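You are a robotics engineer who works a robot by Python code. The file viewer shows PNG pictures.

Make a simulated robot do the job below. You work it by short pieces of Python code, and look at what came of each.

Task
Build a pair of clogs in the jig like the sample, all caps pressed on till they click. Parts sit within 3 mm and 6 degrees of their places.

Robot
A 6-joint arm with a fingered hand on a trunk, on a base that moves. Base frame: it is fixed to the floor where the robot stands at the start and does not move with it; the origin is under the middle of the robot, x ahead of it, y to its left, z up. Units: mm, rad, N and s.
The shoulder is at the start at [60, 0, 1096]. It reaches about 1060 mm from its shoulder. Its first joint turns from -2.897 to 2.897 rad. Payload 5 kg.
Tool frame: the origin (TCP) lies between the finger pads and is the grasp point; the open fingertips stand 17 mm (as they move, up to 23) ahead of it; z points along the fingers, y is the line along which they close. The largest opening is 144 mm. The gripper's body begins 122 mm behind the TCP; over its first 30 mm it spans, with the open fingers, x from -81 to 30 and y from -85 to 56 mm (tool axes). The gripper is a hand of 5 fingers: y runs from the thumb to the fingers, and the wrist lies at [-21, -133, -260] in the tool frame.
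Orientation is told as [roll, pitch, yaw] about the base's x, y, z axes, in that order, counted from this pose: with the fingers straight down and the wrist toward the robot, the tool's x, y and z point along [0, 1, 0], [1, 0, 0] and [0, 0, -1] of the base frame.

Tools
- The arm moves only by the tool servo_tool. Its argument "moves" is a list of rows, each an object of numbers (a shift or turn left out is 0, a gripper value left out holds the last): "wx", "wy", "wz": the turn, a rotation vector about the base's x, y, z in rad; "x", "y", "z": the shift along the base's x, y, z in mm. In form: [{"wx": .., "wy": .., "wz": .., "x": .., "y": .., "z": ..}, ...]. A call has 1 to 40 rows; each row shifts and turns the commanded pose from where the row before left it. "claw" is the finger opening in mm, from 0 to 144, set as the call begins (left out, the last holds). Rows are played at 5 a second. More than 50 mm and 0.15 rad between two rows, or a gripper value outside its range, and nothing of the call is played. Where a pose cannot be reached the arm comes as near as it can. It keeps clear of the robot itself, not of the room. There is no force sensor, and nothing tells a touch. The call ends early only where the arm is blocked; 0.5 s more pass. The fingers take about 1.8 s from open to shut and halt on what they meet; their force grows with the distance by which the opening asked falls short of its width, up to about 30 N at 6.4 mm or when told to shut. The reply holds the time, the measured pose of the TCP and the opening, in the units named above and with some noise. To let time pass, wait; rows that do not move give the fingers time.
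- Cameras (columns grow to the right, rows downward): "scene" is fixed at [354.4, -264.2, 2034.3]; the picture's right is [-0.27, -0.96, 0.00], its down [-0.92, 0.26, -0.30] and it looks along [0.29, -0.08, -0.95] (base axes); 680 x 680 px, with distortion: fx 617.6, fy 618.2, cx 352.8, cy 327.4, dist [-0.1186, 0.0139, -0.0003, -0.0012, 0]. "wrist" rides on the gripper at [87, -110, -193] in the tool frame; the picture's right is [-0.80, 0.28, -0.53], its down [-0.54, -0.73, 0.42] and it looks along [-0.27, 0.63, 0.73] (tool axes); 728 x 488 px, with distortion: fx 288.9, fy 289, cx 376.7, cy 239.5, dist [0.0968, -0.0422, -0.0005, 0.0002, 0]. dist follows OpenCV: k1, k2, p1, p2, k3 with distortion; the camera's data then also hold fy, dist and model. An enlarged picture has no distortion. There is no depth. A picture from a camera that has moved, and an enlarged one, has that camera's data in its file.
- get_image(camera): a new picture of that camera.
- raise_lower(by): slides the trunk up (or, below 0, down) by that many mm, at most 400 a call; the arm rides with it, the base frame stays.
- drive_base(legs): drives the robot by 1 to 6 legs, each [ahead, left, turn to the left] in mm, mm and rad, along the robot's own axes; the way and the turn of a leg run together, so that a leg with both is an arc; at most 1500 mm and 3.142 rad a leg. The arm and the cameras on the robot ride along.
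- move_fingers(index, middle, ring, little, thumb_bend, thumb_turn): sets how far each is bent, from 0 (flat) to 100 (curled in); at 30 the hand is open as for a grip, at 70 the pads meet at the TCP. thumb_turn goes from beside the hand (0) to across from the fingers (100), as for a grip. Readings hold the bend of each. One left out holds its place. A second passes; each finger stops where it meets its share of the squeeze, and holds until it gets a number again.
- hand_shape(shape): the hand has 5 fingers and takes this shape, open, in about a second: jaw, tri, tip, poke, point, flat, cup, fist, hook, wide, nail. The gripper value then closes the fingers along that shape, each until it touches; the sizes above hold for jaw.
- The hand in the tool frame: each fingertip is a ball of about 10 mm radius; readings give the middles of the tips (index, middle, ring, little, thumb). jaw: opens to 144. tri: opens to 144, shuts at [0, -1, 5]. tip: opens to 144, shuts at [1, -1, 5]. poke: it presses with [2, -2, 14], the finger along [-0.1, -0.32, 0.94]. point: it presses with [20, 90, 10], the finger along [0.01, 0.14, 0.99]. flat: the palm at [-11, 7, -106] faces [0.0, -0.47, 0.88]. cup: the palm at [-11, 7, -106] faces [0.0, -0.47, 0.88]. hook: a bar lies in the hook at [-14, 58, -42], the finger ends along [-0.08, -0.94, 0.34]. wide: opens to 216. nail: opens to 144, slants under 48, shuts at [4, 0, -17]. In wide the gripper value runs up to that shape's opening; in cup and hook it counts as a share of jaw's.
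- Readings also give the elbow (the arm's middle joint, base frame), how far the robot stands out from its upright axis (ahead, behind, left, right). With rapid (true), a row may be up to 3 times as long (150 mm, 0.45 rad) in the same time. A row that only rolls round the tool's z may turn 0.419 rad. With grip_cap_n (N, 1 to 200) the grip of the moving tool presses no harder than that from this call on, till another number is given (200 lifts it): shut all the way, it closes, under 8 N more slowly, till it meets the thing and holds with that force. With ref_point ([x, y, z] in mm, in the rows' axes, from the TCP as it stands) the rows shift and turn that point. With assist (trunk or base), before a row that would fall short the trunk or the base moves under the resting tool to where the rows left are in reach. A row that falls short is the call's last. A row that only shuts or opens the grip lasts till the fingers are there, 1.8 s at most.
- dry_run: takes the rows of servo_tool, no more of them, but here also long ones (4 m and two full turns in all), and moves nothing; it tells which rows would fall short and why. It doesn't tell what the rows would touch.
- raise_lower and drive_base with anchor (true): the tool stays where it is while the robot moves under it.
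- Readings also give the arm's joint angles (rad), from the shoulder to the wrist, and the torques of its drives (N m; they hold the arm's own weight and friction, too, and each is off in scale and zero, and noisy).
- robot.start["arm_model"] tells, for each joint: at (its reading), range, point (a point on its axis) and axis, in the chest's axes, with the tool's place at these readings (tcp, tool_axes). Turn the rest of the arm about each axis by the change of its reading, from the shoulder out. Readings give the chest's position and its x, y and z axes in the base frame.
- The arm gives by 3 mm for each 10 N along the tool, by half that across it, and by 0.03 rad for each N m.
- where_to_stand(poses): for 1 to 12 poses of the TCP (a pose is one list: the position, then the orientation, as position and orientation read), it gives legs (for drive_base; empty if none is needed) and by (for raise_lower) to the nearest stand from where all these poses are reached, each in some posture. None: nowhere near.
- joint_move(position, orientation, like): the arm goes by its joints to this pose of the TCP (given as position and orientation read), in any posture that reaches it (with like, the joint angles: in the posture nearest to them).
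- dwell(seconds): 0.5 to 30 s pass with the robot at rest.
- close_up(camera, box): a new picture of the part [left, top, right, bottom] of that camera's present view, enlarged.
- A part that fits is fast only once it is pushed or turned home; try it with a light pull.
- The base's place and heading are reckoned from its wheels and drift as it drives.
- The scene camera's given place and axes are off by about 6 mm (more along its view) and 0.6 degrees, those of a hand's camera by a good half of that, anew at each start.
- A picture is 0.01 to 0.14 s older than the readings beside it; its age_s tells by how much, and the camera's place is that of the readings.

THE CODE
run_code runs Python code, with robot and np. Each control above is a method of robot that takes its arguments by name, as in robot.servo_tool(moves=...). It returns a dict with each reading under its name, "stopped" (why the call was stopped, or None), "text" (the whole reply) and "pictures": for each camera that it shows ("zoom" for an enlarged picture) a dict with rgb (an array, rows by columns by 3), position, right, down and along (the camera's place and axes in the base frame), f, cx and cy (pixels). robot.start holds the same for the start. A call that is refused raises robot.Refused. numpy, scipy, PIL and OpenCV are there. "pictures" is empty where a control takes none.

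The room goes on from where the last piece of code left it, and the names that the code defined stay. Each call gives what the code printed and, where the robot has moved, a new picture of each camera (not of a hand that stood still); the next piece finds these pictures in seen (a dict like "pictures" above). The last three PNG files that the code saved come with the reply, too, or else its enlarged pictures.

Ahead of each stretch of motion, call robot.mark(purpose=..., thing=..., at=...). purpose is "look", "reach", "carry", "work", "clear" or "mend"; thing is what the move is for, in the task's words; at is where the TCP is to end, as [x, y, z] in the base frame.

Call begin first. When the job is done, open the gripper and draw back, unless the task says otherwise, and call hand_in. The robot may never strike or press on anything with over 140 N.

Request:
begin()

```text
The code runs in /workdir/runs/start0.
time_s: 0.0
position: [291.2, -403.8, 1054.1]
orientation: [0.002, 0.003, -0.003]
opening: 143.8
shape: jaw
bend: [30.0, 30.0, 30.0, 30.0, 30.0, 97.0]
fingertips: [[8.8, 80.9, 4.6], [-15.7, 82.2, 6.2], [-38.9, 83.7, 0.3], [-60.9, 80.4, -25.4], [0.5, -82.7, 2.9]]
joint angles: [1.342, 0.019, 0.0, 1.977, 0.356, 1.295, -2.025]
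joint torques: [-1.85, -21.26, 0.15, -9.29, 3.09, 0.64, 0.04]
elbow: [68.8, -46.1, 1447.6]
trunk travel left (down, up): [-505.0, 85.0]
robot x, y, heading: [-2.6, 3.0, -0.002]
stands out: [400.0, 319.0, 319.0, 493.0]
chest position: [-0.4, -0.1, 1097.3]
chest axes: [[1.0, 0.0, 0.0], [0.0, 1.0, 0.0006], [0.0, -0.0006, 1.0]]
at 0 s; pictures: scene, wrist
```

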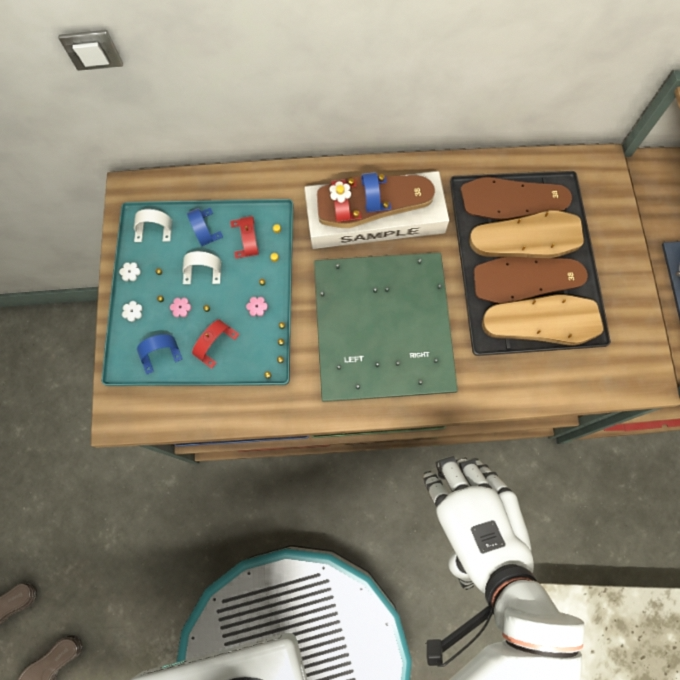

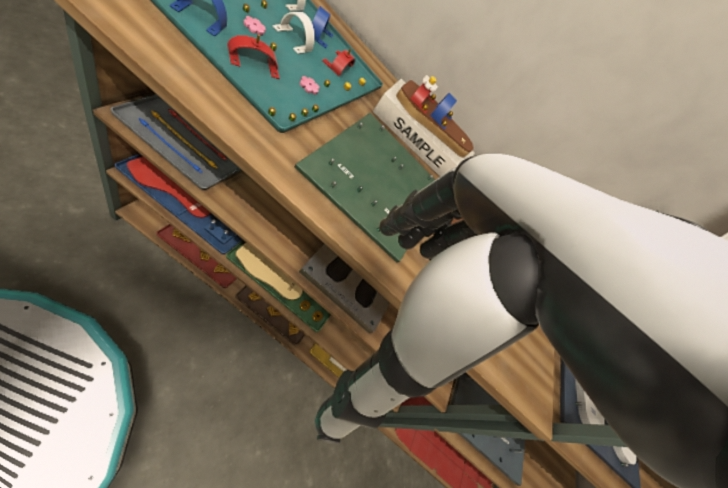

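```python
import json, cv2
from PIL import Image
print({k:v for k,v in robot.start.items() if k not in ('pictures','text')})
for k,v in robot.start['pictures'].items():
    print(k,{a:b for a,b in v.items() if a!='rgb'})
def zoom(cam,box,name):
    r=robot.close_up(camera=cam,box=box)
    p=r['pictures']['zoom']
    Image.fromarray(p['rgb']).save(name)
    print(name,p['rgb'].shape,{a:b for a,b in p.items() if a!='rgb'})
    return p
Z={}
Z['sample']=zoom('scene',[300,130,455,285],'sample.png')
Z['tray']=zoom('scene',[95,190,305,400],'tray.png')
Z['soles']=zoom('scene',[435,165,625,355],'soles.png')
```

```text
{'stopped': None, 'time_s': 0.0, 'position': [291.2, -403.8, 1054.1], 'orientation': [0.002, 0.003, -0.003], 'opening': 143.8, 'shape': 'jaw', 'bend': [30.0, 30.0, 30.0, 30.0, 30.0, 97.0], 'fingertips': [[8.8, 80.9, 4.6], [-15.7, 82.2, 6.2], [-38.9, 83.7, 0.3], [-60.9, 80.4, -25.4], [0.5, -82.7, 2.9]], 'joint angles': [1.342, 0.019, 0.0, 1.977, 0.356, 1.295, -2.025], 'joint torques': [-1.85, -21.26, 0.15, -9.29, 3.09, 0.64, 0.04], 'elbow': [68.8, -46.1, 1447.6], 'trunk travel left (down, up)': [-505.0, 85.0], 'robot x, y, heading': [-2.6, 3.0, -0.002], 'stands out': [400.0, 319.0, 319.0, 493.0], 'chest position': [-0.4, -0.1, 1097.3], 'chest axes': [[1.0, 0.0, 0.0], [0.0, 1.0, 0.0006], [0.0, -0.0006, 1.0]], 'arm_model': {'at': [1.34163, 0.01955, 0.0, 1.97659, 0.35535, 1.29434, -2.02406], 'range': [[-2.86234, 2.86234], [-1.46608, 2.05949], [0.0, 0.0], [0.03491, 2.56563], [-2.86234, 2.86234], [-2.86234, 2.86234], [-3.00197, 3.00197]], 'point': [[60.0, 0.6, -171.4], [60.0, 0.7, 0.2], [60.5, -1.3, 106.3], [70.5, -43.9, 353.2], [101.3, -176.1, 334.7], [159.0, -423.7, 219.7], [201.1, -423.8, 163.8]], 'axis': [[0.0, -0.0006, -1.0], [0.9739, 0.2272, -0.0002], [0.0, 0.0,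 0.0], [0.9739, 0.2272, -0.0002], [0.2069, -0.8873, -0.4122], [0.9224, -0.3803, 0.0682], [0.6009, -0.0011, -0.7993]], 'slides': [False, False, False, False, False, False, False], 'tcp': [292.1, -402.7, -40.6], 'tool_axes': [[0.0011, 1.0, -0.0005], [1.0, -0.0011, -0.0011], [-0.0012, -0.0005, -1.0]]}}
scene {'position': array([ 354.4, -264.2, 2034.3]), 'right': array([-0.2697, -0.9629,  0.    ]), 'down': array([-0.9175,  0.257 , -0.3034]), 'along': array([ 0.2922, -0.0818, -0.9528]), 'f': 617.6, 'cx': 352.8, 'cy': 327.4, 'fy': 618.2, 'dist': array([-0.1186,  0.0139, -0.0003, -0.0012,  0.    ]), 'model': 'radial', 'age_s': 0.079}
wrist {'position': array([ 182.9, -317.6, 1248.2]), 'right': array([ 0.2834, -0.7964,  0.5343]), 'down': array([-0.7277, -0.5414, -0.4212]), 'along': array([ 0.6247, -0.2694, -0.7329]), 'f': 288.9, 'cx': 376.7, 'cy': 239.5, 'fy': 289.0, 'dist': array([ 0.0968, -0.0422, -0.0005,  0.0002,  0.    ]), 'model': 'radial', 'age_s': 0.033}
sample.png (680, 680, 3) {'position': array([ 354.4, -264.2, 2034.3]), 'right': array([-0.2697, -0.9629,  0.    ]), 'down': array([-0.9175,  0.257 , -0.3034]), 'along': array([ 0.2922, -0.0818, -0.9528]), 'f': 2659.1, 'cx': 231.1, 'cy': 862.5, 'age_s': 0.079}
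tray.png (680, 680, 3) {'position': array([ 354.4, -264.2, 2034.3]), 'right': array([-0.2697, -0.9629,  0.    ]), 'down': array([-0.9175,  0.257 , -0.3034]), 'along': array([ 0.2922, -0.0818, -0.9528]), 'f': 1937.9, 'cx': 829.9, 'cy': 444.5, 'age_s': 0.079}
soles.png (680, 680, 3) {'position': array([ 354.4, -264.2, 2034.3]), 'right': array([-0.2697, -0.9629,  0.    ]), 'down': array([-0.9175,  0.257 , -0.3034]), 'along': array([ 0.2922, -0.0818, -0.9528]), 'f': 2106.8, 'cx': -281.3, 'cy': 577.8, 'age_s': 0.079}
at 0 s; pictures: sample.png, tray.png, soles.png
```

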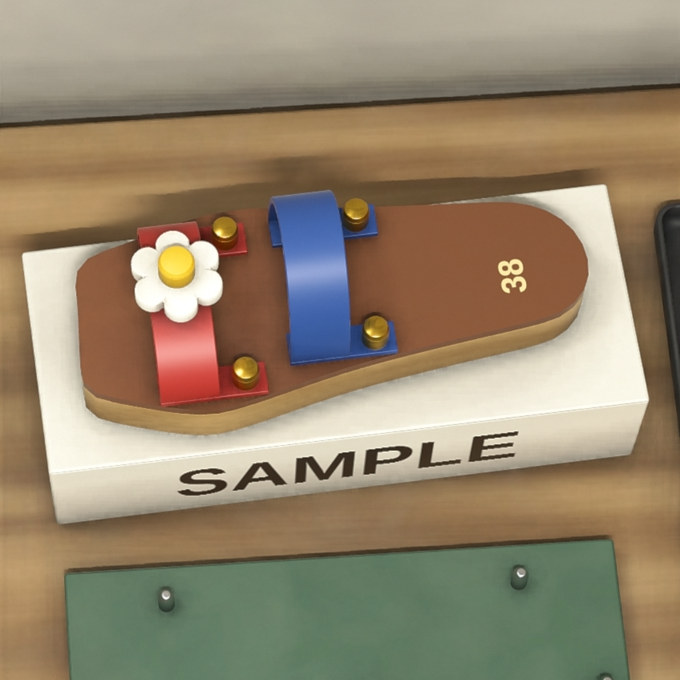

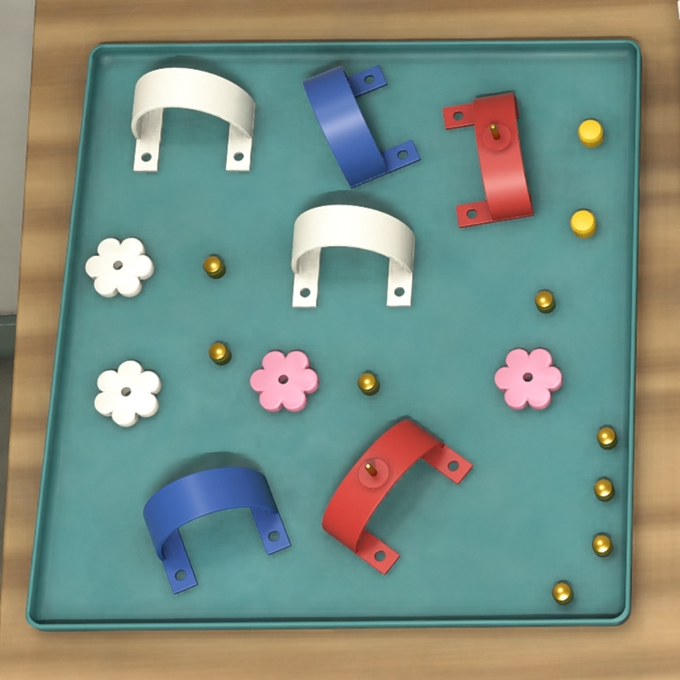

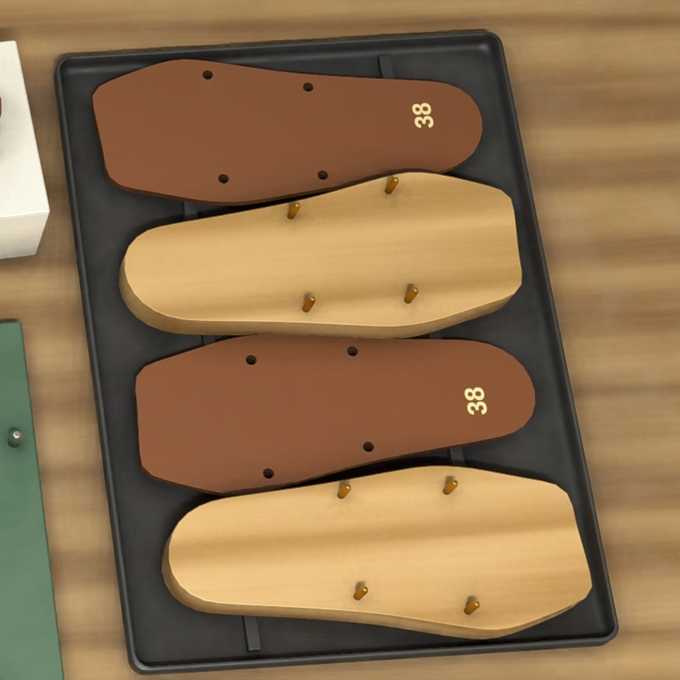

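```python
Z['jig']=zoom('scene',[305,245,465,405],'jig.png')
Z['w1']=zoom('wrist',[360,60,490,180],'w1.png')
Z['w2']=zoom('wrist',[150,0,390,140],'w2.png')
```

```text
jig.png (680, 680, 3) {'position': array([ 354.4, -264.2, 2034.3]), 'right': array([-0.2697, -0.9629,  0.    ]), 'down': array([-0.9175,  0.257 , -0.3034]), 'along': array([ 0.2922, -0.0818, -0.9528]), 'f': 2610.7, 'cx': 202.4, 'cy': 349.9, 'age_s': 0.079}
w1.png (485, 728, 3) {'position': array([ 182.9, -317.6, 1248.2]), 'right': array([ 0.2834, -0.7964,  0.5343]), 'down': array([-0.7277, -0.5414, -0.4212]), 'along': array([ 0.6247, -0.2694, -0.7329]), 'f': 1212.5, 'cx': 165.2, 'cy': 730.5, 'age_s': 0.033}
w2.png (485, 728, 3) {'position': array([ 182.9, -317.6, 1248.2]), 'right': array([ 0.2834, -0.7964,  0.5343]), 'down': array([-0.7277, -0.5414, -0.4212]), 'along': array([ 0.6247, -0.2694, -0.7329]), 'f': 914.7, 'cx': 686.3, 'cy': 755.6, 'age_s': 0.033}
at 0 s; pictures: jig.png, w1.png, w2.png
```

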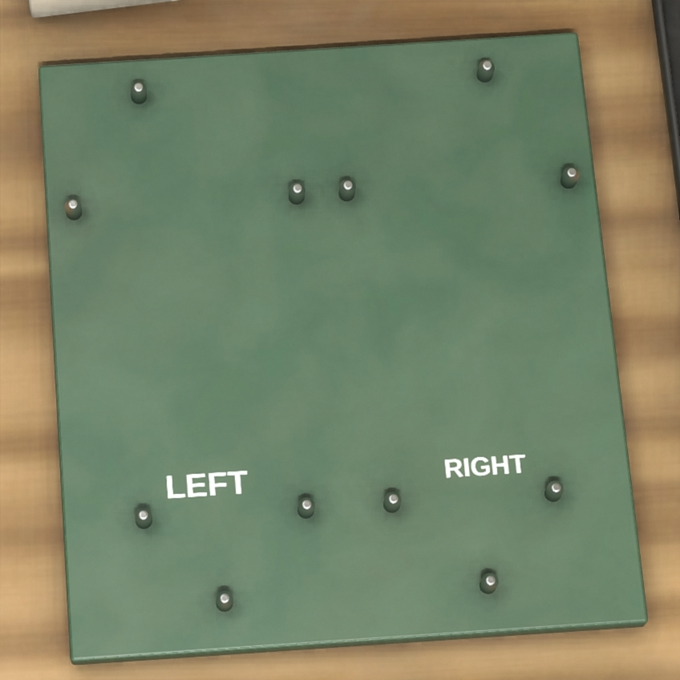

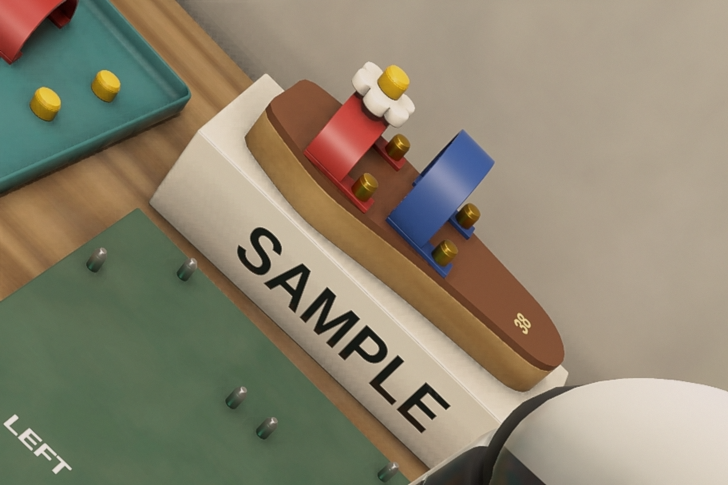

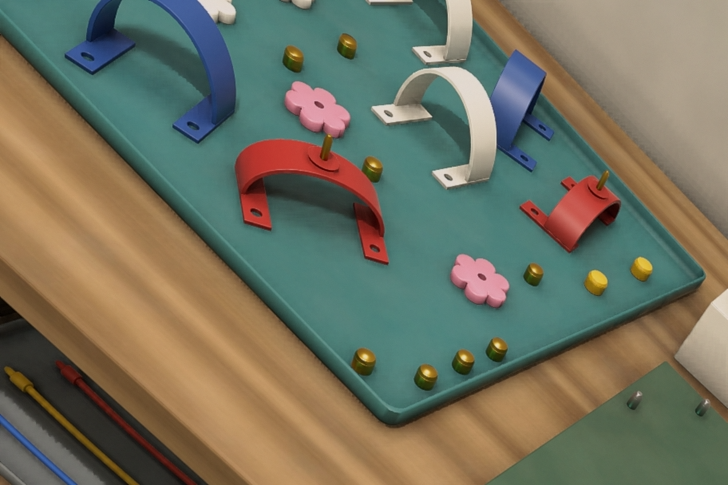

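```python
from scipy.spatial.transform import Rotation as Rot
from scipy.optimize import least_squares
np.set_printoptions(precision=2,suppress=True,linewidth=160)
def camR(p):
    M=np.array([p['right'],p['down'],p['along']],float)
    U,_,Vt=np.linalg.svd(M); return U@Vt
def ray(p,uv):
    uv=np.array(uv,float)
    if 'dist' in p and p['dist'] is not None:
        K=np.array([[p['f'],0,p['cx']],[0,p.get('fy',p['f']),p['cy']],[0,0,1]])
        n=cv2.undistortPointsIter(uv.reshape(1,1,2),K,np.array(p['dist']),None,None,(3,50,1e-9))[0,0]
    else:
        n=np.array([(uv[0]-p['cx'])/p['f'],(uv[1]-p['cy'])/p['f']])
    d=camR(p).T@np.array([n[0],n[1],1.])
    return np.array(p['position'],float),d/np.linalg.norm(d)
def proj(p,X):
    X=np.atleast_2d(np.array(X,float))
    c=(X-np.array(p['position']))@camR(p).T
    n=c[:,:2]/c[:,2:]
    if 'dist' in p and p['dist'] is not None:
        k1,k2,p1,p2,k3=p['dist']; x,y=n[:,0],n[:,1]; r2=x*x+y*y
        s=1+k1*r2+k2*r2**2+k3*r2**3
        n=np.c_[x*s+2*p1*x*y+p2*(r2+2*x*x), y*s+p1*(r2+2*y*y)+2*p2*x*y]
    return np.c_[n[:,0]*p['f']+p['cx'],n[:,1]*p.get('fy',p['f'])+p['cy']]
def onz(p,uv,z):
    o,d=ray(p,uv); return o+d*(z-o[2])/d[2]
def tri(obs):
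    A=np.zeros((3,3));b=np.zeros(3);rs=[]
    for p,uv in obs:
        o,d=ray(p,uv);M=np.eye(3)-np.outer(d,d);A+=M;b+=M@o;rs.append((o,M))
    X=np.linalg.solve(A,b)
    return X,[round(float(np.linalg.norm(M@(X-o))),1) for o,M in rs]
pairs=[('pin Ltoe','jig',(138,89),'w1',(101,252)),('pin Rtoe','jig',(487,66),'w1',(394,466)),
('pinLin','jig',(297,188),'w1',(241,391)),('pinRin','jig',(348,185),'w1',(271,422)),
('jigcorner','jig',(40,66),'w1',(139,209)),
('samp yellow','sample',(176,260),'w1',(397,75)),('samp cap','sample',(245,368),'w1',(369,181)),('samp cap2','sample',(375,327),'w1',(450,247)),
('38','sample',(512,275),'w1',(523,323)),('boxcorner','sample',(50,472),'w1',(200,132)),
('pinkflower','tray',(528,377),'w2',(481,276)),('pinkflower2','tray',(283,379),'w2',(319,104)),
('redhole','tray',(454,465),'w2',(376,249)),('redhole2','tray',(380,555),'w2',(256,212)),('redpin','tray',(369,466),'w2',(330,135)),
('bluehole','tray',(274,536),'w2',(194,123)),('bluehole','tray',(180,575),'w2',(88,57)),
('cap','tray',(562,590),'w2',(365,355)),('ycap','tray',(583,220),'w2',(597,276))]
for n,a,ua,b,ub in pairs:
    print(n,*tri([(Z[a],ua),(Z[b],ub)]))
```

```text
pin Ltoe [ 878.04 -352.46  790.89] [24.6, 24.6]
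pin Rtoe [ 827.69 -547.32  832.12] [2.5, 2.5]
pinLin [ 791.9  -436.75  829.61] [1.5, 1.5]
pinRin [ 786.71 -461.58  829.21] [1.5, 1.5]
jigcorner [ 895.2  -331.28  817.38] [1.1, 1.1]
samp yellow [ 974.15 -412.08  950.71] [0.7, 0.7]
samp cap [ 933.27 -434.49  909.51] [1.3, 1.3]
samp cap2 [ 936.76 -500.27  910.58] [2.1, 2.1]
38 [ 952.1 -575.1  898.1] [2.7, 2.7]
boxcorner [ 927.45 -335.02  865.56] [1.4, 1.4]
pinkflower [ 827.52 -186.56  816.18] [1.1, 1.1]
pinkflower2 [869.63 -28.48 816.61] [1.7, 1.7]
redhole [ 782.79 -125.21  809.99] [1.1, 1.1]
redhole2 [735.21 -64.79 810.09] [2.2, 2.2]
redpin [778.28 -78.48 861.57] [1.8, 1.8]
bluehole [765.17  -1.54 813.6 ] [2.2, 2.2]
bluehole [756.59  62.86 810.5 ] [2.5, 2.5]
cap [ 679.32 -174.11  815.66] [2.0, 2.0]
ycap [ 927.48 -248.48  818.98] [1.0, 1.0]
at 0 s; pictures: none, as the robot has not moved
```

```python
import time, os
print(os.getcwd())
def zoom(cam,box,name=None):
    r=robot.close_up(camera=cam,box=[int(round(b)) for b in box])
    p=r['pictures']['zoom']
    if name: Image.fromarray(p['rgb']).save(name)
    return p
Z['s1']=zoom('scene',[310,160,400,250],'s1.png')
Z['w3']=zoom('wrist',[395,65,480,150],'w3.png')
Z['w4']=zoom('wrist',[215,15,305,90],'w4.png')
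for k in ['s1','w3','w4']: print(Z[k]['f'])
```

```text
/workdir/runs/start0
4594.8
1717.0
1968.2
at 0 s; pictures: s1.png, w3.png, w4.png
```

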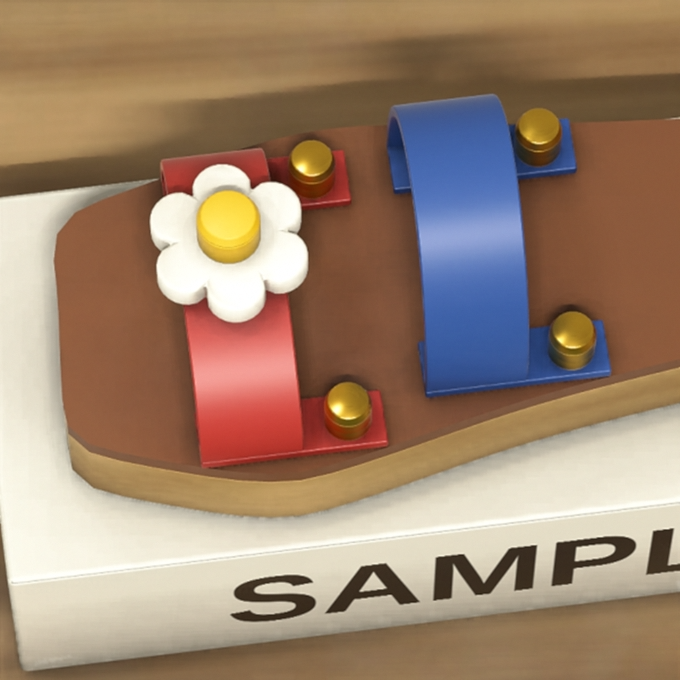

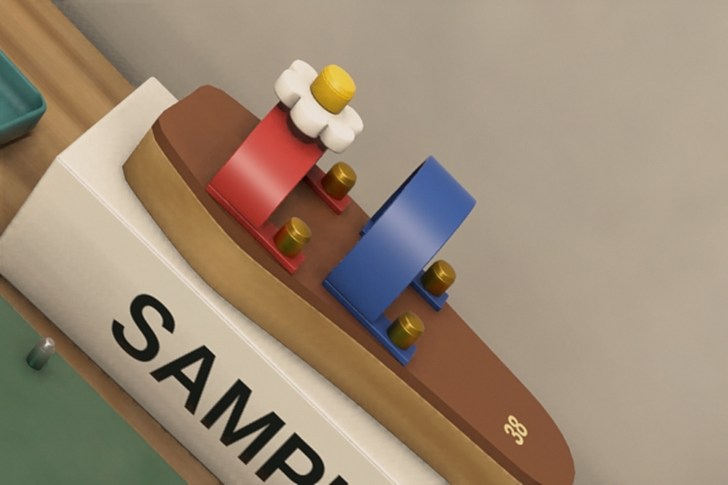

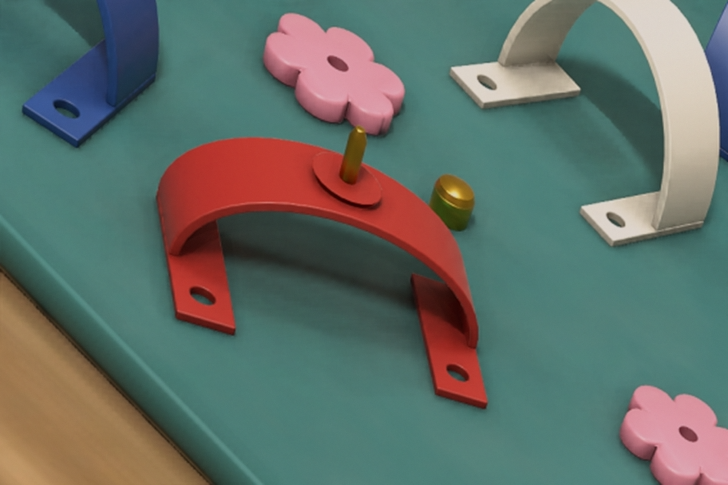

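```python
def tiles(cam,x0,y0,x1,y1,w=112,h=112,step=95):
    T=[]
    xs=np.linspace(x0,x1-w,int(np.ceil((x1-w-x0)/step))+1); ys=np.linspace(y0,y1-h,int(np.ceil((y1-h-y0)/step))+1)
    for y in ys:
        for x in xs:
            T.append(zoom(cam,[x,y,x+w,y+h]))
    return T
def ortho(T,c,ang,z,W,H,res,name=None,grid=0):
    # image up = direction ang (rad from base x), centred on c
    up=np.array([np.cos(ang),np.sin(ang),0]); rt=np.array([np.sin(ang),-np.cos(ang),0])
    nu,nv=int(W/res),int(H/res)
    u,v=np.meshgrid((np.arange(nu)-nu/2)*res,(np.arange(nv)-nv/2)*res)
    X=np.array([c[0],c[1],z])+u[...,None]*rt-v[...,None]*up
    out=np.zeros((nv,nu,3),np.uint8);best=np.zeros((nv,nu))
    for p in T:
        uv=proj(p,X.reshape(-1,3)).reshape(nv,nu,2).astype(np.float32)
        h,w=p['rgb'].shape[:2]
        m=np.minimum(np.minimum(uv[...,0],w-1-uv[...,0]),np.minimum(uv[...,1],h-1-uv[...,1]))
        im=cv2.remap(p['rgb'],uv[...,0],uv[...,1],cv2.INTER_LINEAR)
        k=m>best; out[k]=im[k];best[k]=m[k]
    O=dict(rgb=out,c=np.array([c[0],c[1],z],float),up=up,rt=rt,res=res,nu=nu,nv=nv)
    if name: Image.fromarray(out).save(name)
    return O
def o2w(O,uv):
    uv=np.array(uv,float)
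    return O['c']+((uv[...,0]-O['nu']/2)*O['res'])[...,None]*O['rt']-((uv[...,1]-O['nv']/2)*O['res'])[...,None]*O['up']
def w2o(O,X):
    d=np.array(X,float)-O['c']
    return np.stack([d@O['rt']/O['res']+O['nu']/2,-(d@O['up'])/O['res']+O['nv']/2],-1)
T0=tiles('scene',90,160,625,410)
print(len(T0))
S0=robot.start['pictures']['scene']
for n,uv in [('tabFL',(91,446)),('tabFR',(680,407)),('tabBL',(108,173)),('tabBR',(622,145))]:
    print(n,onz(S0,uv,805))
for uv in [(40,66),(578,33),(647,621),(72,659)]: print(onz(Z['jig'],uv,815))
O1=ortho(T0,(690,-720),np.radians(-12.5),825,340,440,0.4,'o_soles.png')
O2=ortho(T0,(740,-435),np.radians(-12.5),815,300,320,0.35,'o_jig.png')
O3=ortho(T0,(850,-70),np.radians(-15),810,420,420,0.4,'o_tray.png')
```

```text
18
tabFL [632.11 206.02 805.  ]
tabFR [ 379.9  -979.57  805.  ]
tabBL [1249.11   78.18  805.  ]
tabBR [  998.58 -1115.55   805.  ]
[ 896.21 -330.3   815.  ]
[ 839.93 -599.04  815.  ]
[ 541.42 -535.62  815.  ]
[ 597.36 -268.26  815.  ]
at 0 s; pictures: o_soles.png, o_jig.png, o_tray.png
```

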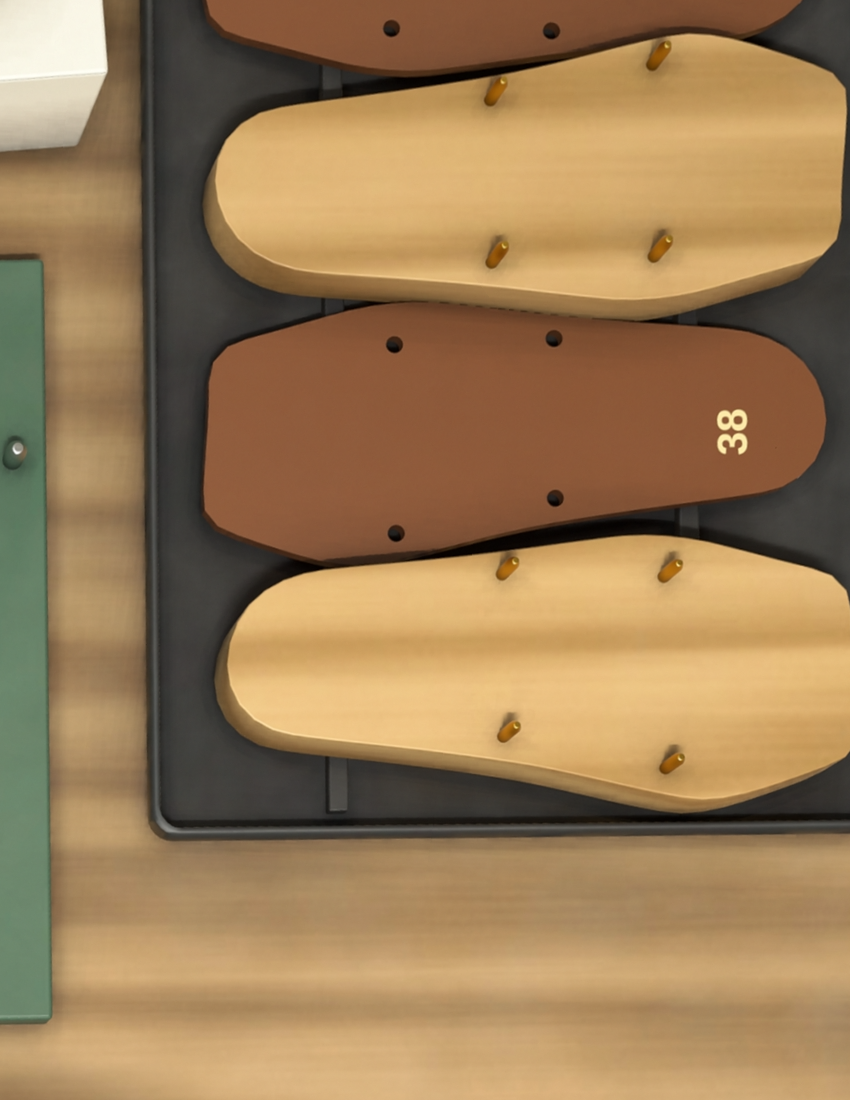

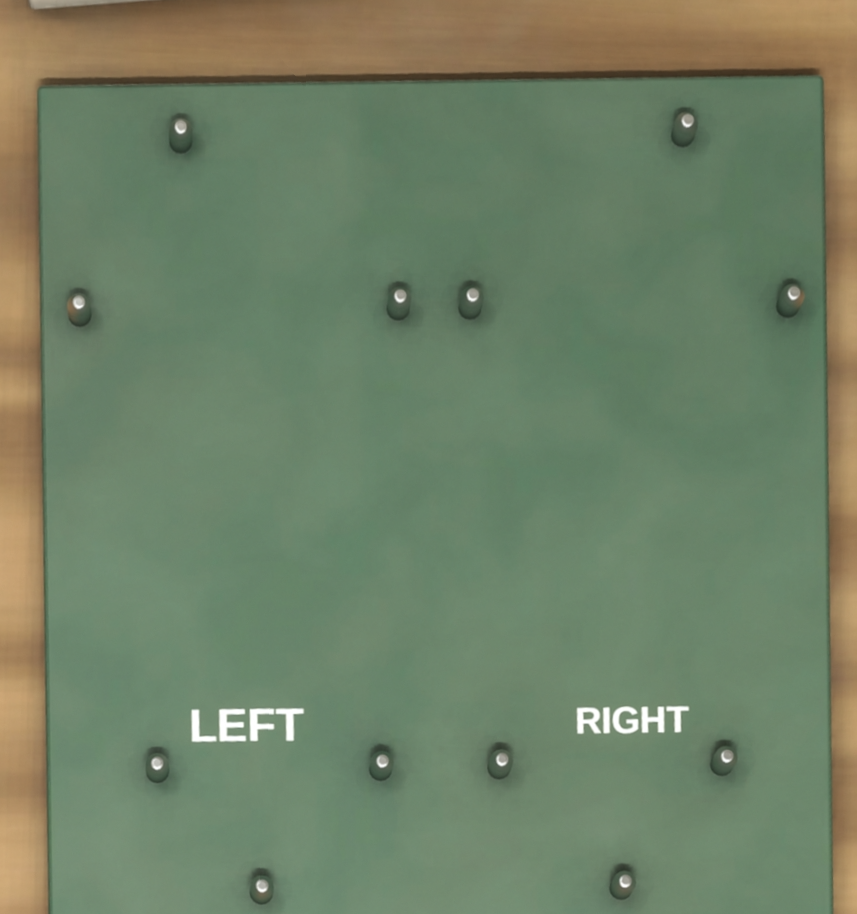

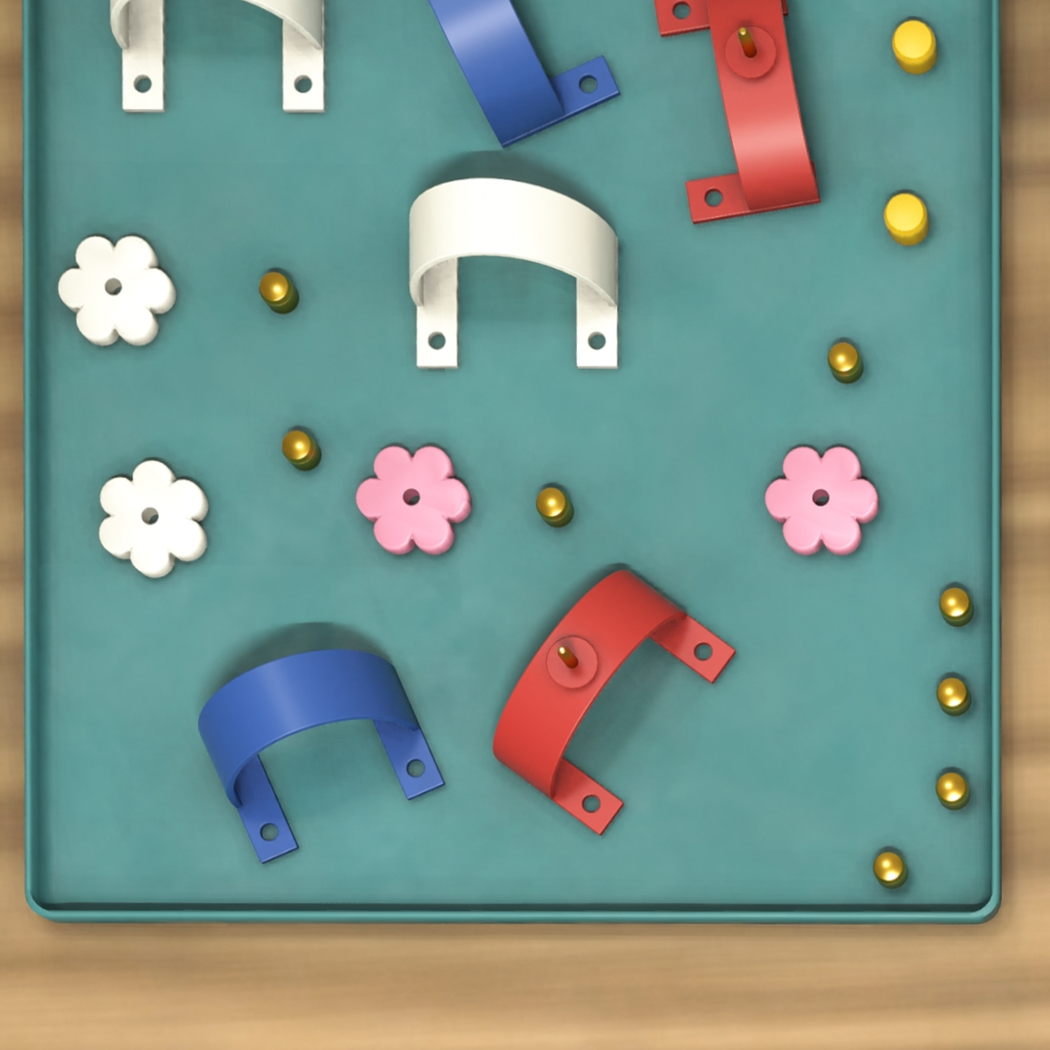

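```python
O1=ortho(T0,(750,-770),np.radians(-12.5),822,340,440,0.4,'o_soles.png')
O3=ortho(T0,(915,-75),np.radians(-15),811,420,460,0.42,'o_tray.png')
r=robot.get_image(camera='wrist'); print(r.keys()); print(r['text'])
r=robot.close_up(camera='wrist',box=[300,150,560,450]); print(r.keys()); Image.fromarray(r['pictures']['zoom']['rgb']).save('hand.png')
```

```text
dict_keys(['stopped', 'text', 'taken', 'pictures'])
taken
dict_keys(['stopped', 'text', '1.67 times; it has an f, cx and cy of its own', 'pictures'])
at 0 s; pictures: o_soles.png, o_tray.png, hand.png
```

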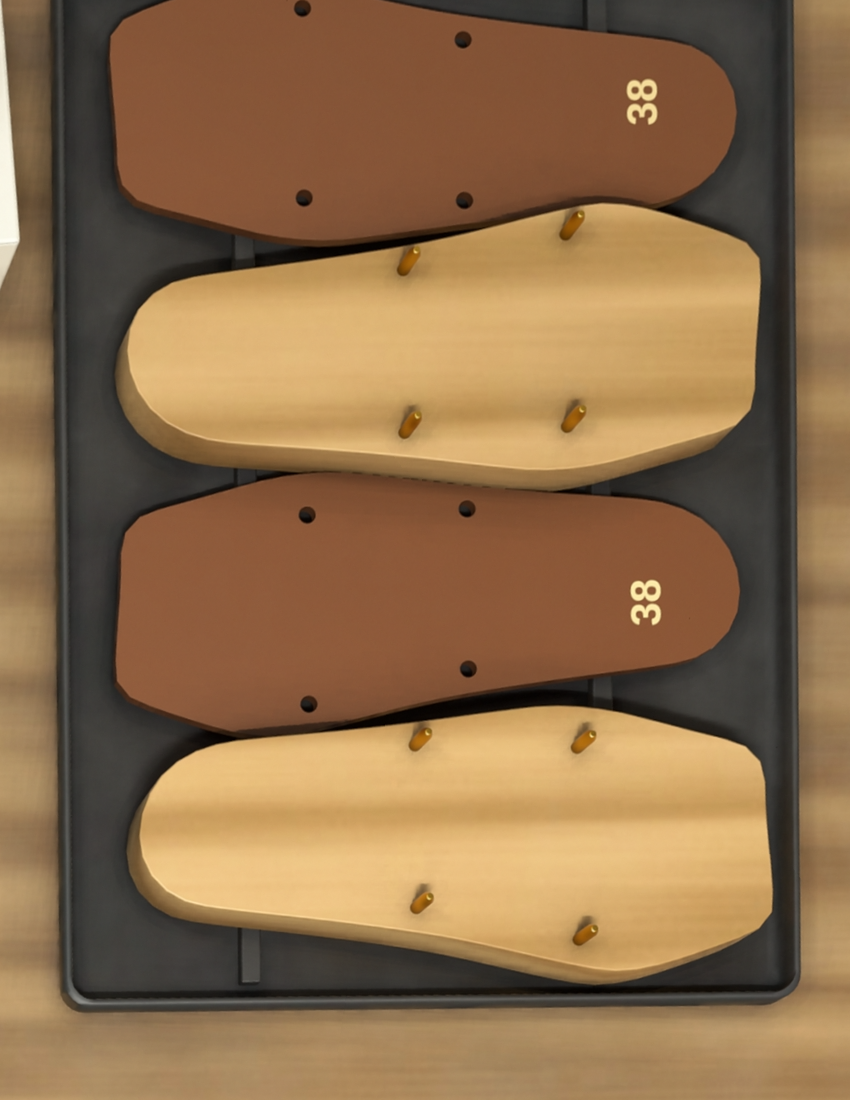

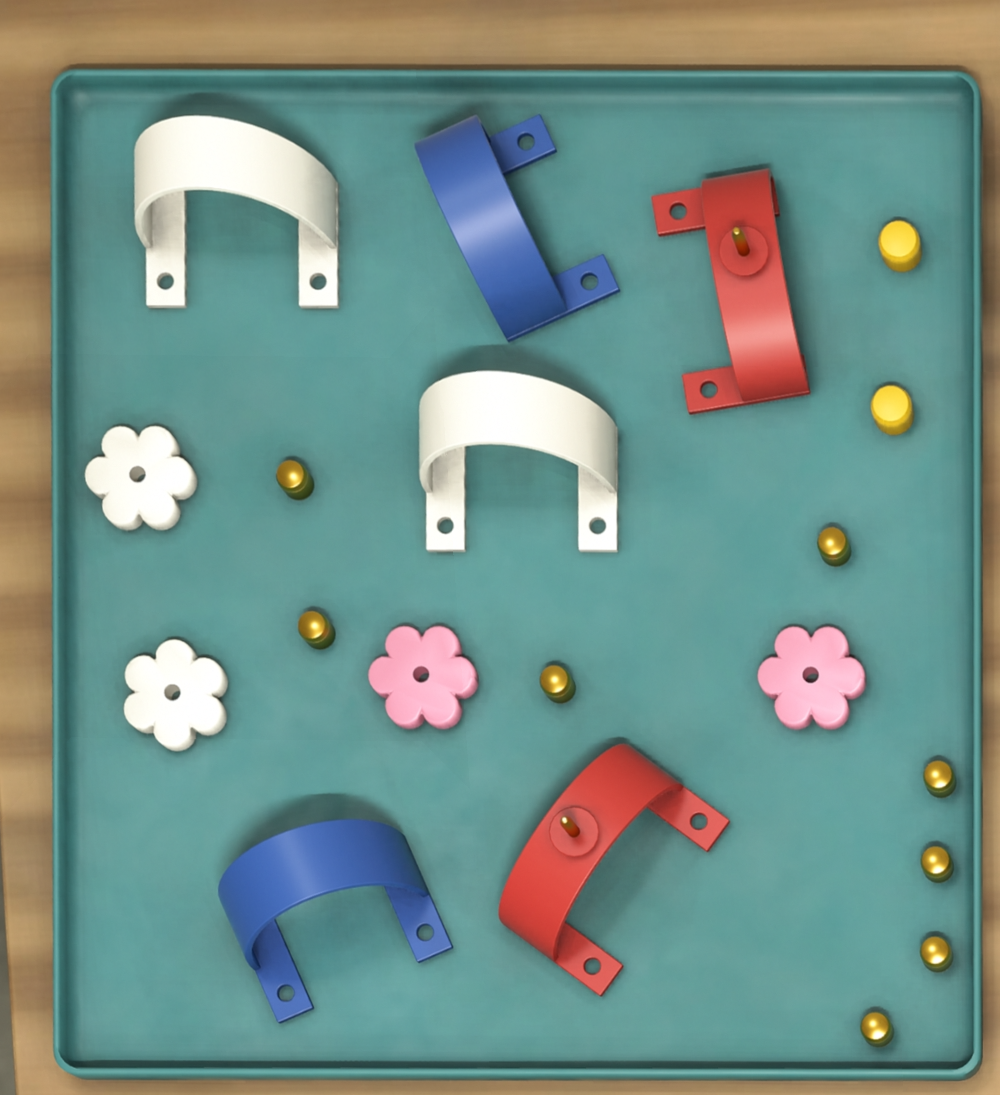

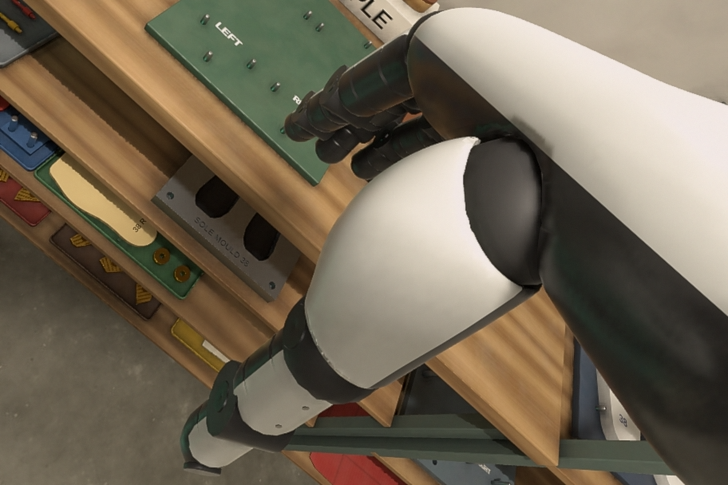

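```python
AM=robot.start['arm_model']
Q0=np.array(AM['at']);RNG=np.array(AM['range']);PT=np.array(AM['point']);AX=np.array(AM['axis'])
TCP0=np.array(AM['tcp']);RT0=np.array(AM['tool_axes']).T
R00=np.array([[0,1,0],[1,0,0],[0,0,-1.]]).T
def ori2R(o): return Rot.from_euler('xyz',o).as_matrix()@R00
def R2ori(R): return Rot.from_matrix(R@R00.T).as_euler('xyz')
def Ryaw(deg): return ori2R([0,0,np.radians(deg)])
def fk(q):
    R=np.eye(3);t=np.zeros(3)
    for i in range(7):
        if i==2: continue
        a=AX[i]/np.linalg.norm(AX[i]);Ri=Rot.from_rotvec(a*(q[i]-Q0[i])).as_matrix()
        t=t+R@(PT[i]-Ri@PT[i]);R=R@Ri
    return R@TCP0+t,R@RT0
IDX=[0,1,3,4,5,6]
def ik(p,R,q0):
    def f(x):
        q=np.zeros(7);q[IDX]=x;pp,RR=fk(q)
        return np.r_[pp-p,200*Rot.from_matrix(RR@R.T).as_rotvec()]
    s=least_squares(f,np.clip(np.array(q0)[IDX],RNG[IDX,0]+1e-3,RNG[IDX,1]-1e-3),bounds=(RNG[IDX,0],RNG[IDX,1]),max_nfev=60)
    q=np.zeros(7);q[IDX]=s.x
    return q,np.linalg.norm(s.fun)
WR=np.array([-21,-133,-260.])
TA=-12.0
def W(O,uv): return o2w(O,uv)
def dirdeg(v): return np.degrees(np.arctan2(v[1],v[0]))
tasks={}
tasks['soleR']=(W(O1,(420,825)),-12);tasks['soleL']=(W(O1,(410,350)),-12)
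tasks['insL']=(W(O1,(450,590)),-12);tasks['insR']=(W(O1,(450,120)),-12)
for nm,uv in [('L',(260,500)),('R',(620,500))]:
    for y in (-102,-12,78): tasks['jig%s%d'%(nm,y)]=(W(O2,uv)+[0,0,25],y)
for nm,h1,h2 in [('blueN',(286,993),(425,932)),('redN',(592,966),(698,821)),('blueF',(590,281),(526,142)),('redF',(678,211),(709,389))]:
    a,b=W(O3,h1),W(O3,h2);l=(a-b)/np.linalg.norm(a-b);fw=np.array([l[1],-l[0],0]);c=(a+b)/2+28*fw
    print(nm,c,dirdeg(fw),np.linalg.norm(a-b))
    tasks[nm+'A']=(c+[0,0,35],dirdeg(fw));tasks[nm+'B-']=(c+[0,0,12],dirdeg(fw)-90);tasks[nm+'B+']=(c+[0,0,12],dirdeg(fw)+90)
for nm,uv in [('fl1',(138,474)),('fl2',(172,692)),('y1',(900,250)),('cap',(295,484)),('capn',(876,1030))]:
    tasks[nm]=(W(O3,uv)+[0,0,8],10)
e1=np.array([np.cos(np.radians(TA)),np.sin(np.radians(TA))]);e2=np.array([-e1[1],e1[0]])
for ah,lf in [(200,-200),(200,-120)]:
    b=ah*e1+lf*e2; sh=np.r_[b+60*e1,1096]
    print('stand',ah,lf,b)
    print({k:int(np.linalg.norm(p+Ryaw(y)@WR-sh)) for k,(p,y) in tasks.items()})
```

```text
blueN [790.03  32.97 811.  ] 8.694216382171227 63.75428456190219
redN [780.68 -78.66 811.  ] 38.831908650969204 75.43765903048677
blueF [1040.28 -107.46  811.  ] 99.72283955231055 64.27097945418281
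redF [ 991.87 -208.29  811.  ] -95.12060942049085 75.8852950182048
stand 200 -200 [ 154.05 -237.21]
{'soleR': 570, 'soleL': 712, 'insL': 646, 'insR': 798, 'jigL-102': 532, 'jigL-12': 408, 'jigL78': 579, 'jigR-102': 517, 'jigR-12': 435, 'jigR78': 622, 'blueNA': 510, 'blueNB-': 675, 'blueNB+': 637, 'redNA': 482, 'redNB-': 536, 'redNB+': 672, 'blueFA': 870, 'blueFB-': 707, 'blueFB+': 972, 'redFA': 789, 'redFB-': 914, 'redFB+': 645, 'fl1': 698, 'fl2': 619, 'y1': 655, 'cap': 656, 'capn': 340}
stand 200 -120 [ 170.68 -158.96]
{'soleR': 631, 'soleL': 761, 'insL': 702, 'insR': 844, 'jigL-102': 520, 'jigL-12': 422, 'jigL78': 604, 'jigR-102': 524, 'jigR-12': 471, 'jigR78': 660, 'blueNA': 462, 'blueNB-': 617, 'blueNB+': 606, 'redNA': 461, 'redNB-': 487, 'redNB+': 651, 'blueFA': 856, 'blueFB-': 683, 'blueFB+': 944, 'redFA': 759, 'redFB-': 897, 'redFB+': 629, 'fl1': 656, 'fl2': 572, 'y1': 651, 'cap': 620, 'capn': 325}
at 0 s; pictures: none, as the robot has not moved
```

```python
p=zoom('scene',[400,400,680,680],'floor.png')
for uv in [(540,585),(680,587),(560,680),(400,660),(300,550),(180,660)]: print(uv,onz(S0,uv,0),onz(S0,uv,300))
def chestT(ah,lf,hd,dz=0):
    b=ah*e1+lf*e2; return np.r_[b,1096+dz],Rot.from_euler('z',hd,degrees=True).as_matrix()
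use=['soleR','jigR78','soleL','jigL78','insL','jigL-102','insR','jigR-102','redNB-','jigL-102','redFB+','jigR78','capn','jigL-102','cap','blueNB-','blueFB-','fl1','jigL-12','fl2','jigR-12','y1']
for dz in (0,-150):
  c,Rc=chestT(220,-260,-12,dz); q=Q0.copy();print('dz',dz)
  for k in use:
    p,y=tasks[k]; q,e=ik(Rc.T@(p-c),Rc.T@Ryaw(y),q); print('%9s'%k,q[IDX],round(e,1))
```

```text
(540, 585) [   1.08 -777.32    0.  ] [  53.18 -701.65  300.  ]
(680, 587) [ -149.52 -1217.43     0.  ] [  -75.2  -1076.86   300.  ]
(560, 680) [-287.44 -746.45    0.  ] [-192.79 -675.33  300.  ]
(400, 660) [ -84.16 -291.42    0.  ] [ -19.48 -287.41  300.  ]
(300, 550) [315.42 -80.97   0.  ] [ 321.17 -107.99  300.  ]
(180, 660) [ 90.05 359.78   0.  ] [129.03 267.76 300.  ]
dz 0
    soleR [ 0.77  0.57  1.89  1.04  0.54 -1.93] 0.0
   jigR78 [ 0.38  0.67  1.64  0.25  1.4  -2.71] 0.0
    soleL [ 0.56  0.91  1.27  0.57  0.59 -1.27] 0.0
   jigL78 [ 0.16  0.6   1.76  0.42  1.23 -2.55] 0.0
     insL [ 0.67  0.73  1.59  0.82  0.55 -1.61] 0.0
 jigL-102 [-0.35  0.56  1.83 -1.05  1.31  1.98] 0.0
     insR [ 0.52  1.25  0.64 -2.46 -0.85  2.58] 0.0
 jigR-102 [-0.11  0.5   1.93 -1.12  1.14  1.94] 0.0
   redNB- [-0.82  0.66  1.71 -1.14  1.08  1.8 ] 0.0
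 jigL-102 [-0.35  0.56  1.83 -1.05  1.31  1.98] 0.0
   redFB+ [-0.36  0.86  1.36 -0.55  0.38  0.53] 0.0
   jigR78 [ 0.38  0.67  1.64  0.25  1.4  -2.71] 0.0
     capn [-0.48  0.25  2.43  0.37 -0.22 -0.17] 0.0
 jigL-102 [-0.35  0.56  1.83  2.82 -1.31 -0.43] 0.0
      cap [-0.62  0.94  1.22  2.86 -0.44 -2.47] 0.0
  blueNB- [-0.97  0.89  1.33  2.86 -1.45 -0.26] 43.4
  blueFB- [-0.47  1.01  1.1   2.86 -0.41 -2.61] 19.3
      fl1 [-0.7   1.08  0.97  2.86 -0.58 -2.36] 4.2
  jigL-12 [-0.03  0.28  2.29  2.86  0.08 -2.87] 7.9
      fl2 [-0.77  0.86  1.37  2.6  -0.44 -2.1 ] 0.0
  jigR-12 [ 0.26  0.3   2.27  1.86  0.19 -2.16] 0.0
       y1 [-0.21  0.86  1.36  0.28  0.35 -0.58] 0.0
dz -150
    soleR [ 0.77  0.32  1.82  0.56  0.76 -1.5 ] 0.0
   jigR78 [ 0.38  0.47  1.56  0.08  1.7  -2.65] 0.0
    soleL [ 0.56  0.72  1.19  0.29  0.84 -1.08] 0.0
   jigL78 [ 0.16  0.38  1.68  0.23  1.51 -2.44] 0.0
     insL [ 0.67  0.52  1.52  0.44  0.78 -1.3 ] 0.0
 jigL-102 [-0.35  0.33  1.75 -1.1   1.62  1.66] 0.0
     insR [ 0.52  1.15  0.45  0.05  1.17 -0.95] 0.0
 jigR-102 [-0.11  0.26  1.85 -1.1   1.43  1.58] 0.0
   redNB- [-0.82  0.44  1.64 -1.1   1.34  1.47] 0.0
 jigL-102 [-0.35  0.33  1.75 -1.1   1.62  1.66] 0.0
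   redFB+ [-0.36  0.66  1.29 -0.43  0.66  0.24] 0.0
   jigR78 [ 0.38  0.47  1.56  0.08  1.7  -2.65] 0.0
     capn [-0.48 -0.12  2.36 -0.3   0.31  0.22] 0.0
 jigL-102 [-0.35  0.33  1.75 -1.1   1.62  1.66] 0.0
      cap [-0.62  0.76  1.15 -0.43  0.72  0.21] 0.0
  blueNB- [-0.94  0.9   0.9  -1.26  2.12  1.44] 0.0
  blueFB- [-0.44  0.9   0.89 -0.27  0.82 -0.13] 0.0
      fl1 [-0.69  0.94  0.84 -0.5   0.89  0.21] 0.0
  jigL-12 [-0.07 -0.03  2.21 -0.22  0.37  0.07] 0.0
      fl2 [-0.77  0.66  1.3  -0.59  0.7   0.47] 0.0
  jigR-12 [ 0.26 -0.    2.18  0.33  0.43 -0.72] 0.0
       y1 [-0.21  0.67  1.29  0.04  0.64 -0.48] 0.0
at 0 s; pictures: floor.png
```

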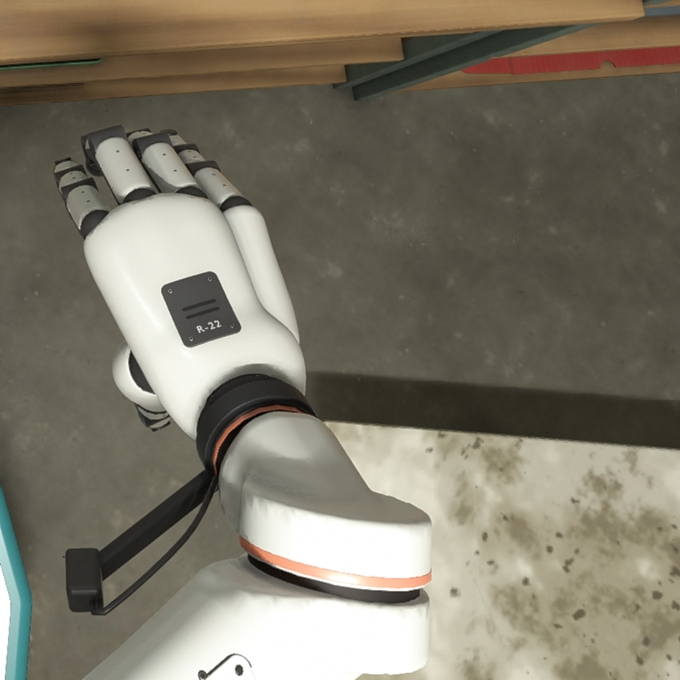

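```python
p=zoom('scene',[420,540,560,680],'floor2.png')
p=zoom('wrist',[100,300,400,488],'floor3.png')
ks=['soleR','jigR78','insR','jigL-102','redNB-','redFB+','capn','blueNB-','blueFB-','fl1','y1']
poses=[[*map(float,tasks[k][0]),0,0,float(np.radians(tasks[k][1]))] for k in ks]
print(robot.where_to_stand(poses=poses)['text'])
print(robot.where_to_stand(poses=[poses[0],poses[1],poses[2],poses[3]])['text'])
for z in (0,400,750,900): print(z,[onz(S0,uv,z)[:2] for uv in [(490,584),(535,585),(680,587)]])
```

```text
legs: None
by: None
legs: [[150.0, -375.0, 0.0]]
by: 0.0
0 [array([  51.15, -625.78]), array([   5.89, -761.98]), array([ -149.52, -1217.43])]
400 [array([ 110.78, -554.69]), array([  74.41, -664.1 ]), array([  -50.43, -1030.  ])]
750 [array([ 162.95, -492.48]), array([ 134.38, -578.46]), array([  36.27, -866.  ])]
900 [array([ 185.31, -465.81]), array([ 160.07, -541.76]), array([  73.42, -795.71])]
at 0 s; pictures: scene, wrist, floor2.png, floor3.png
```

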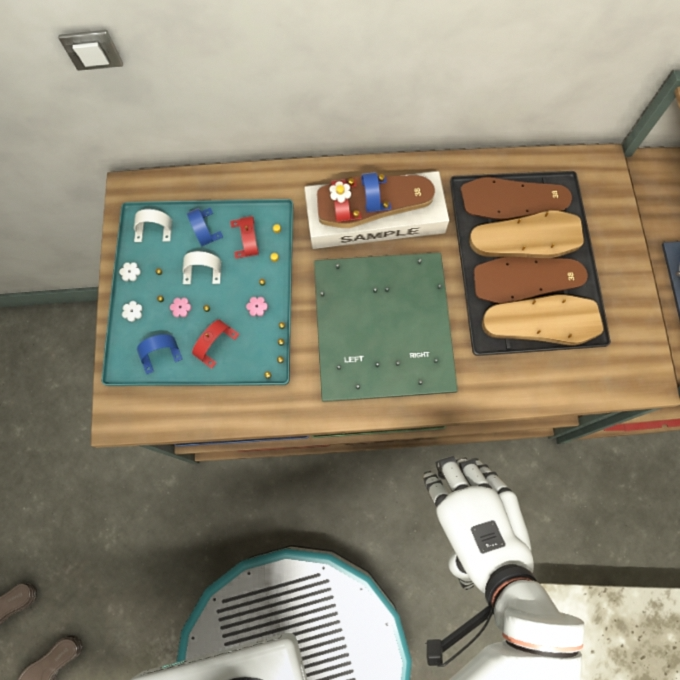

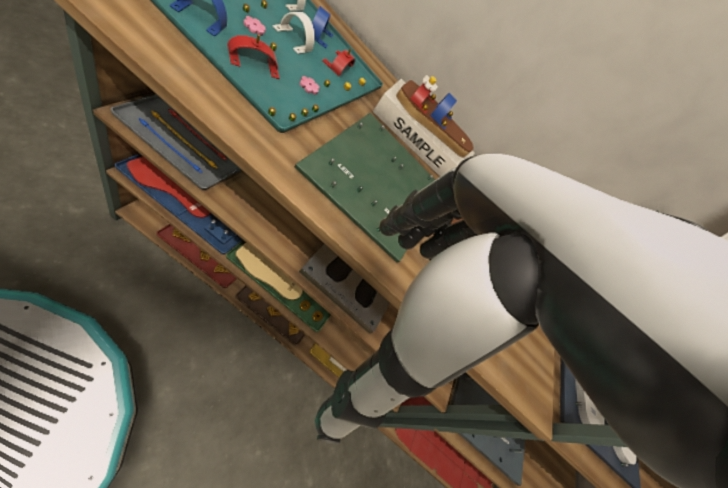

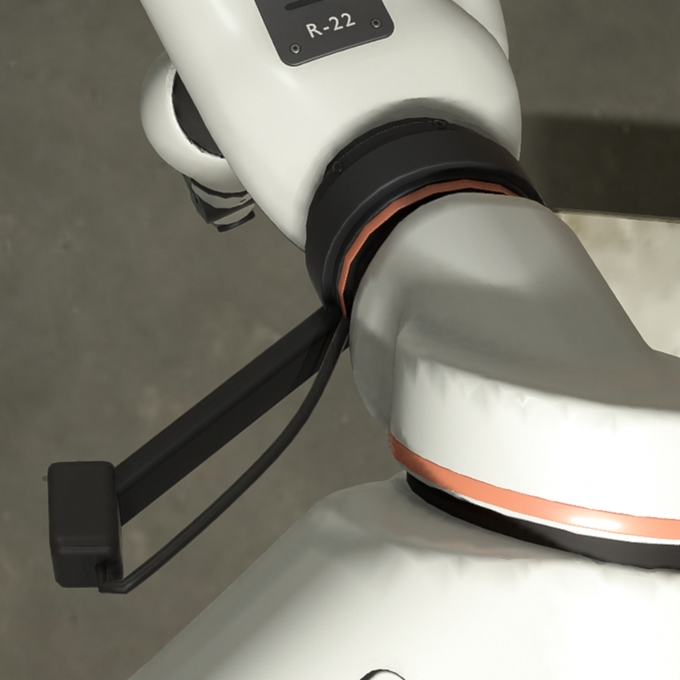

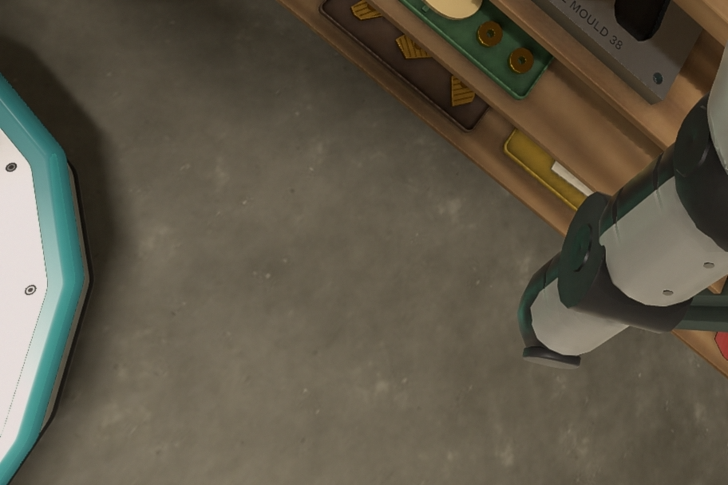

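```python
robot.mark(purpose='reach',thing='right sole',at=[450,-540,1054])
r=robot.drive_base(legs=[[160,-130,0]])
print(r['text'])
```

```text
time_s: 1.9
position: [457.2, -536.4, 1052.5]
orientation: [0.002, 0.002, 0.004]
opening: 143.8
shape: jaw
bend: [30.0, 30.0, 30.0, 30.0, 30.0, 97.0]
fingertips: [[8.8, 80.9, 4.6], [-15.7, 82.2, 6.2], [-38.9, 83.7, 0.3], [-60.9, 80.4, -25.4], [0.5, -82.7, 2.9]]
joint angles: [1.342, 0.021, 0.0, 1.976, 0.356, 1.295, -2.025]
joint torques: [-1.07, -20.88, 0.32, -9.53, 3.21, 0.69, 0.02]
elbow: [235.1, -177.0, 1449.1]
trunk travel left (down, up): [-505.0, 85.0]
robot x, y, heading: [166.9, -131.2, 0.006]
stands out: [400.0, 319.0, 319.0, 493.0]
chest position: [163.6, -133.4, 1095.5]
chest axes: [[1.0, 0.0043, 0.0], [-0.0043, 1.0, 0.0007], [0.0, -0.0007, 1.0]]
at 2 s; pictures: scene, wrist
```

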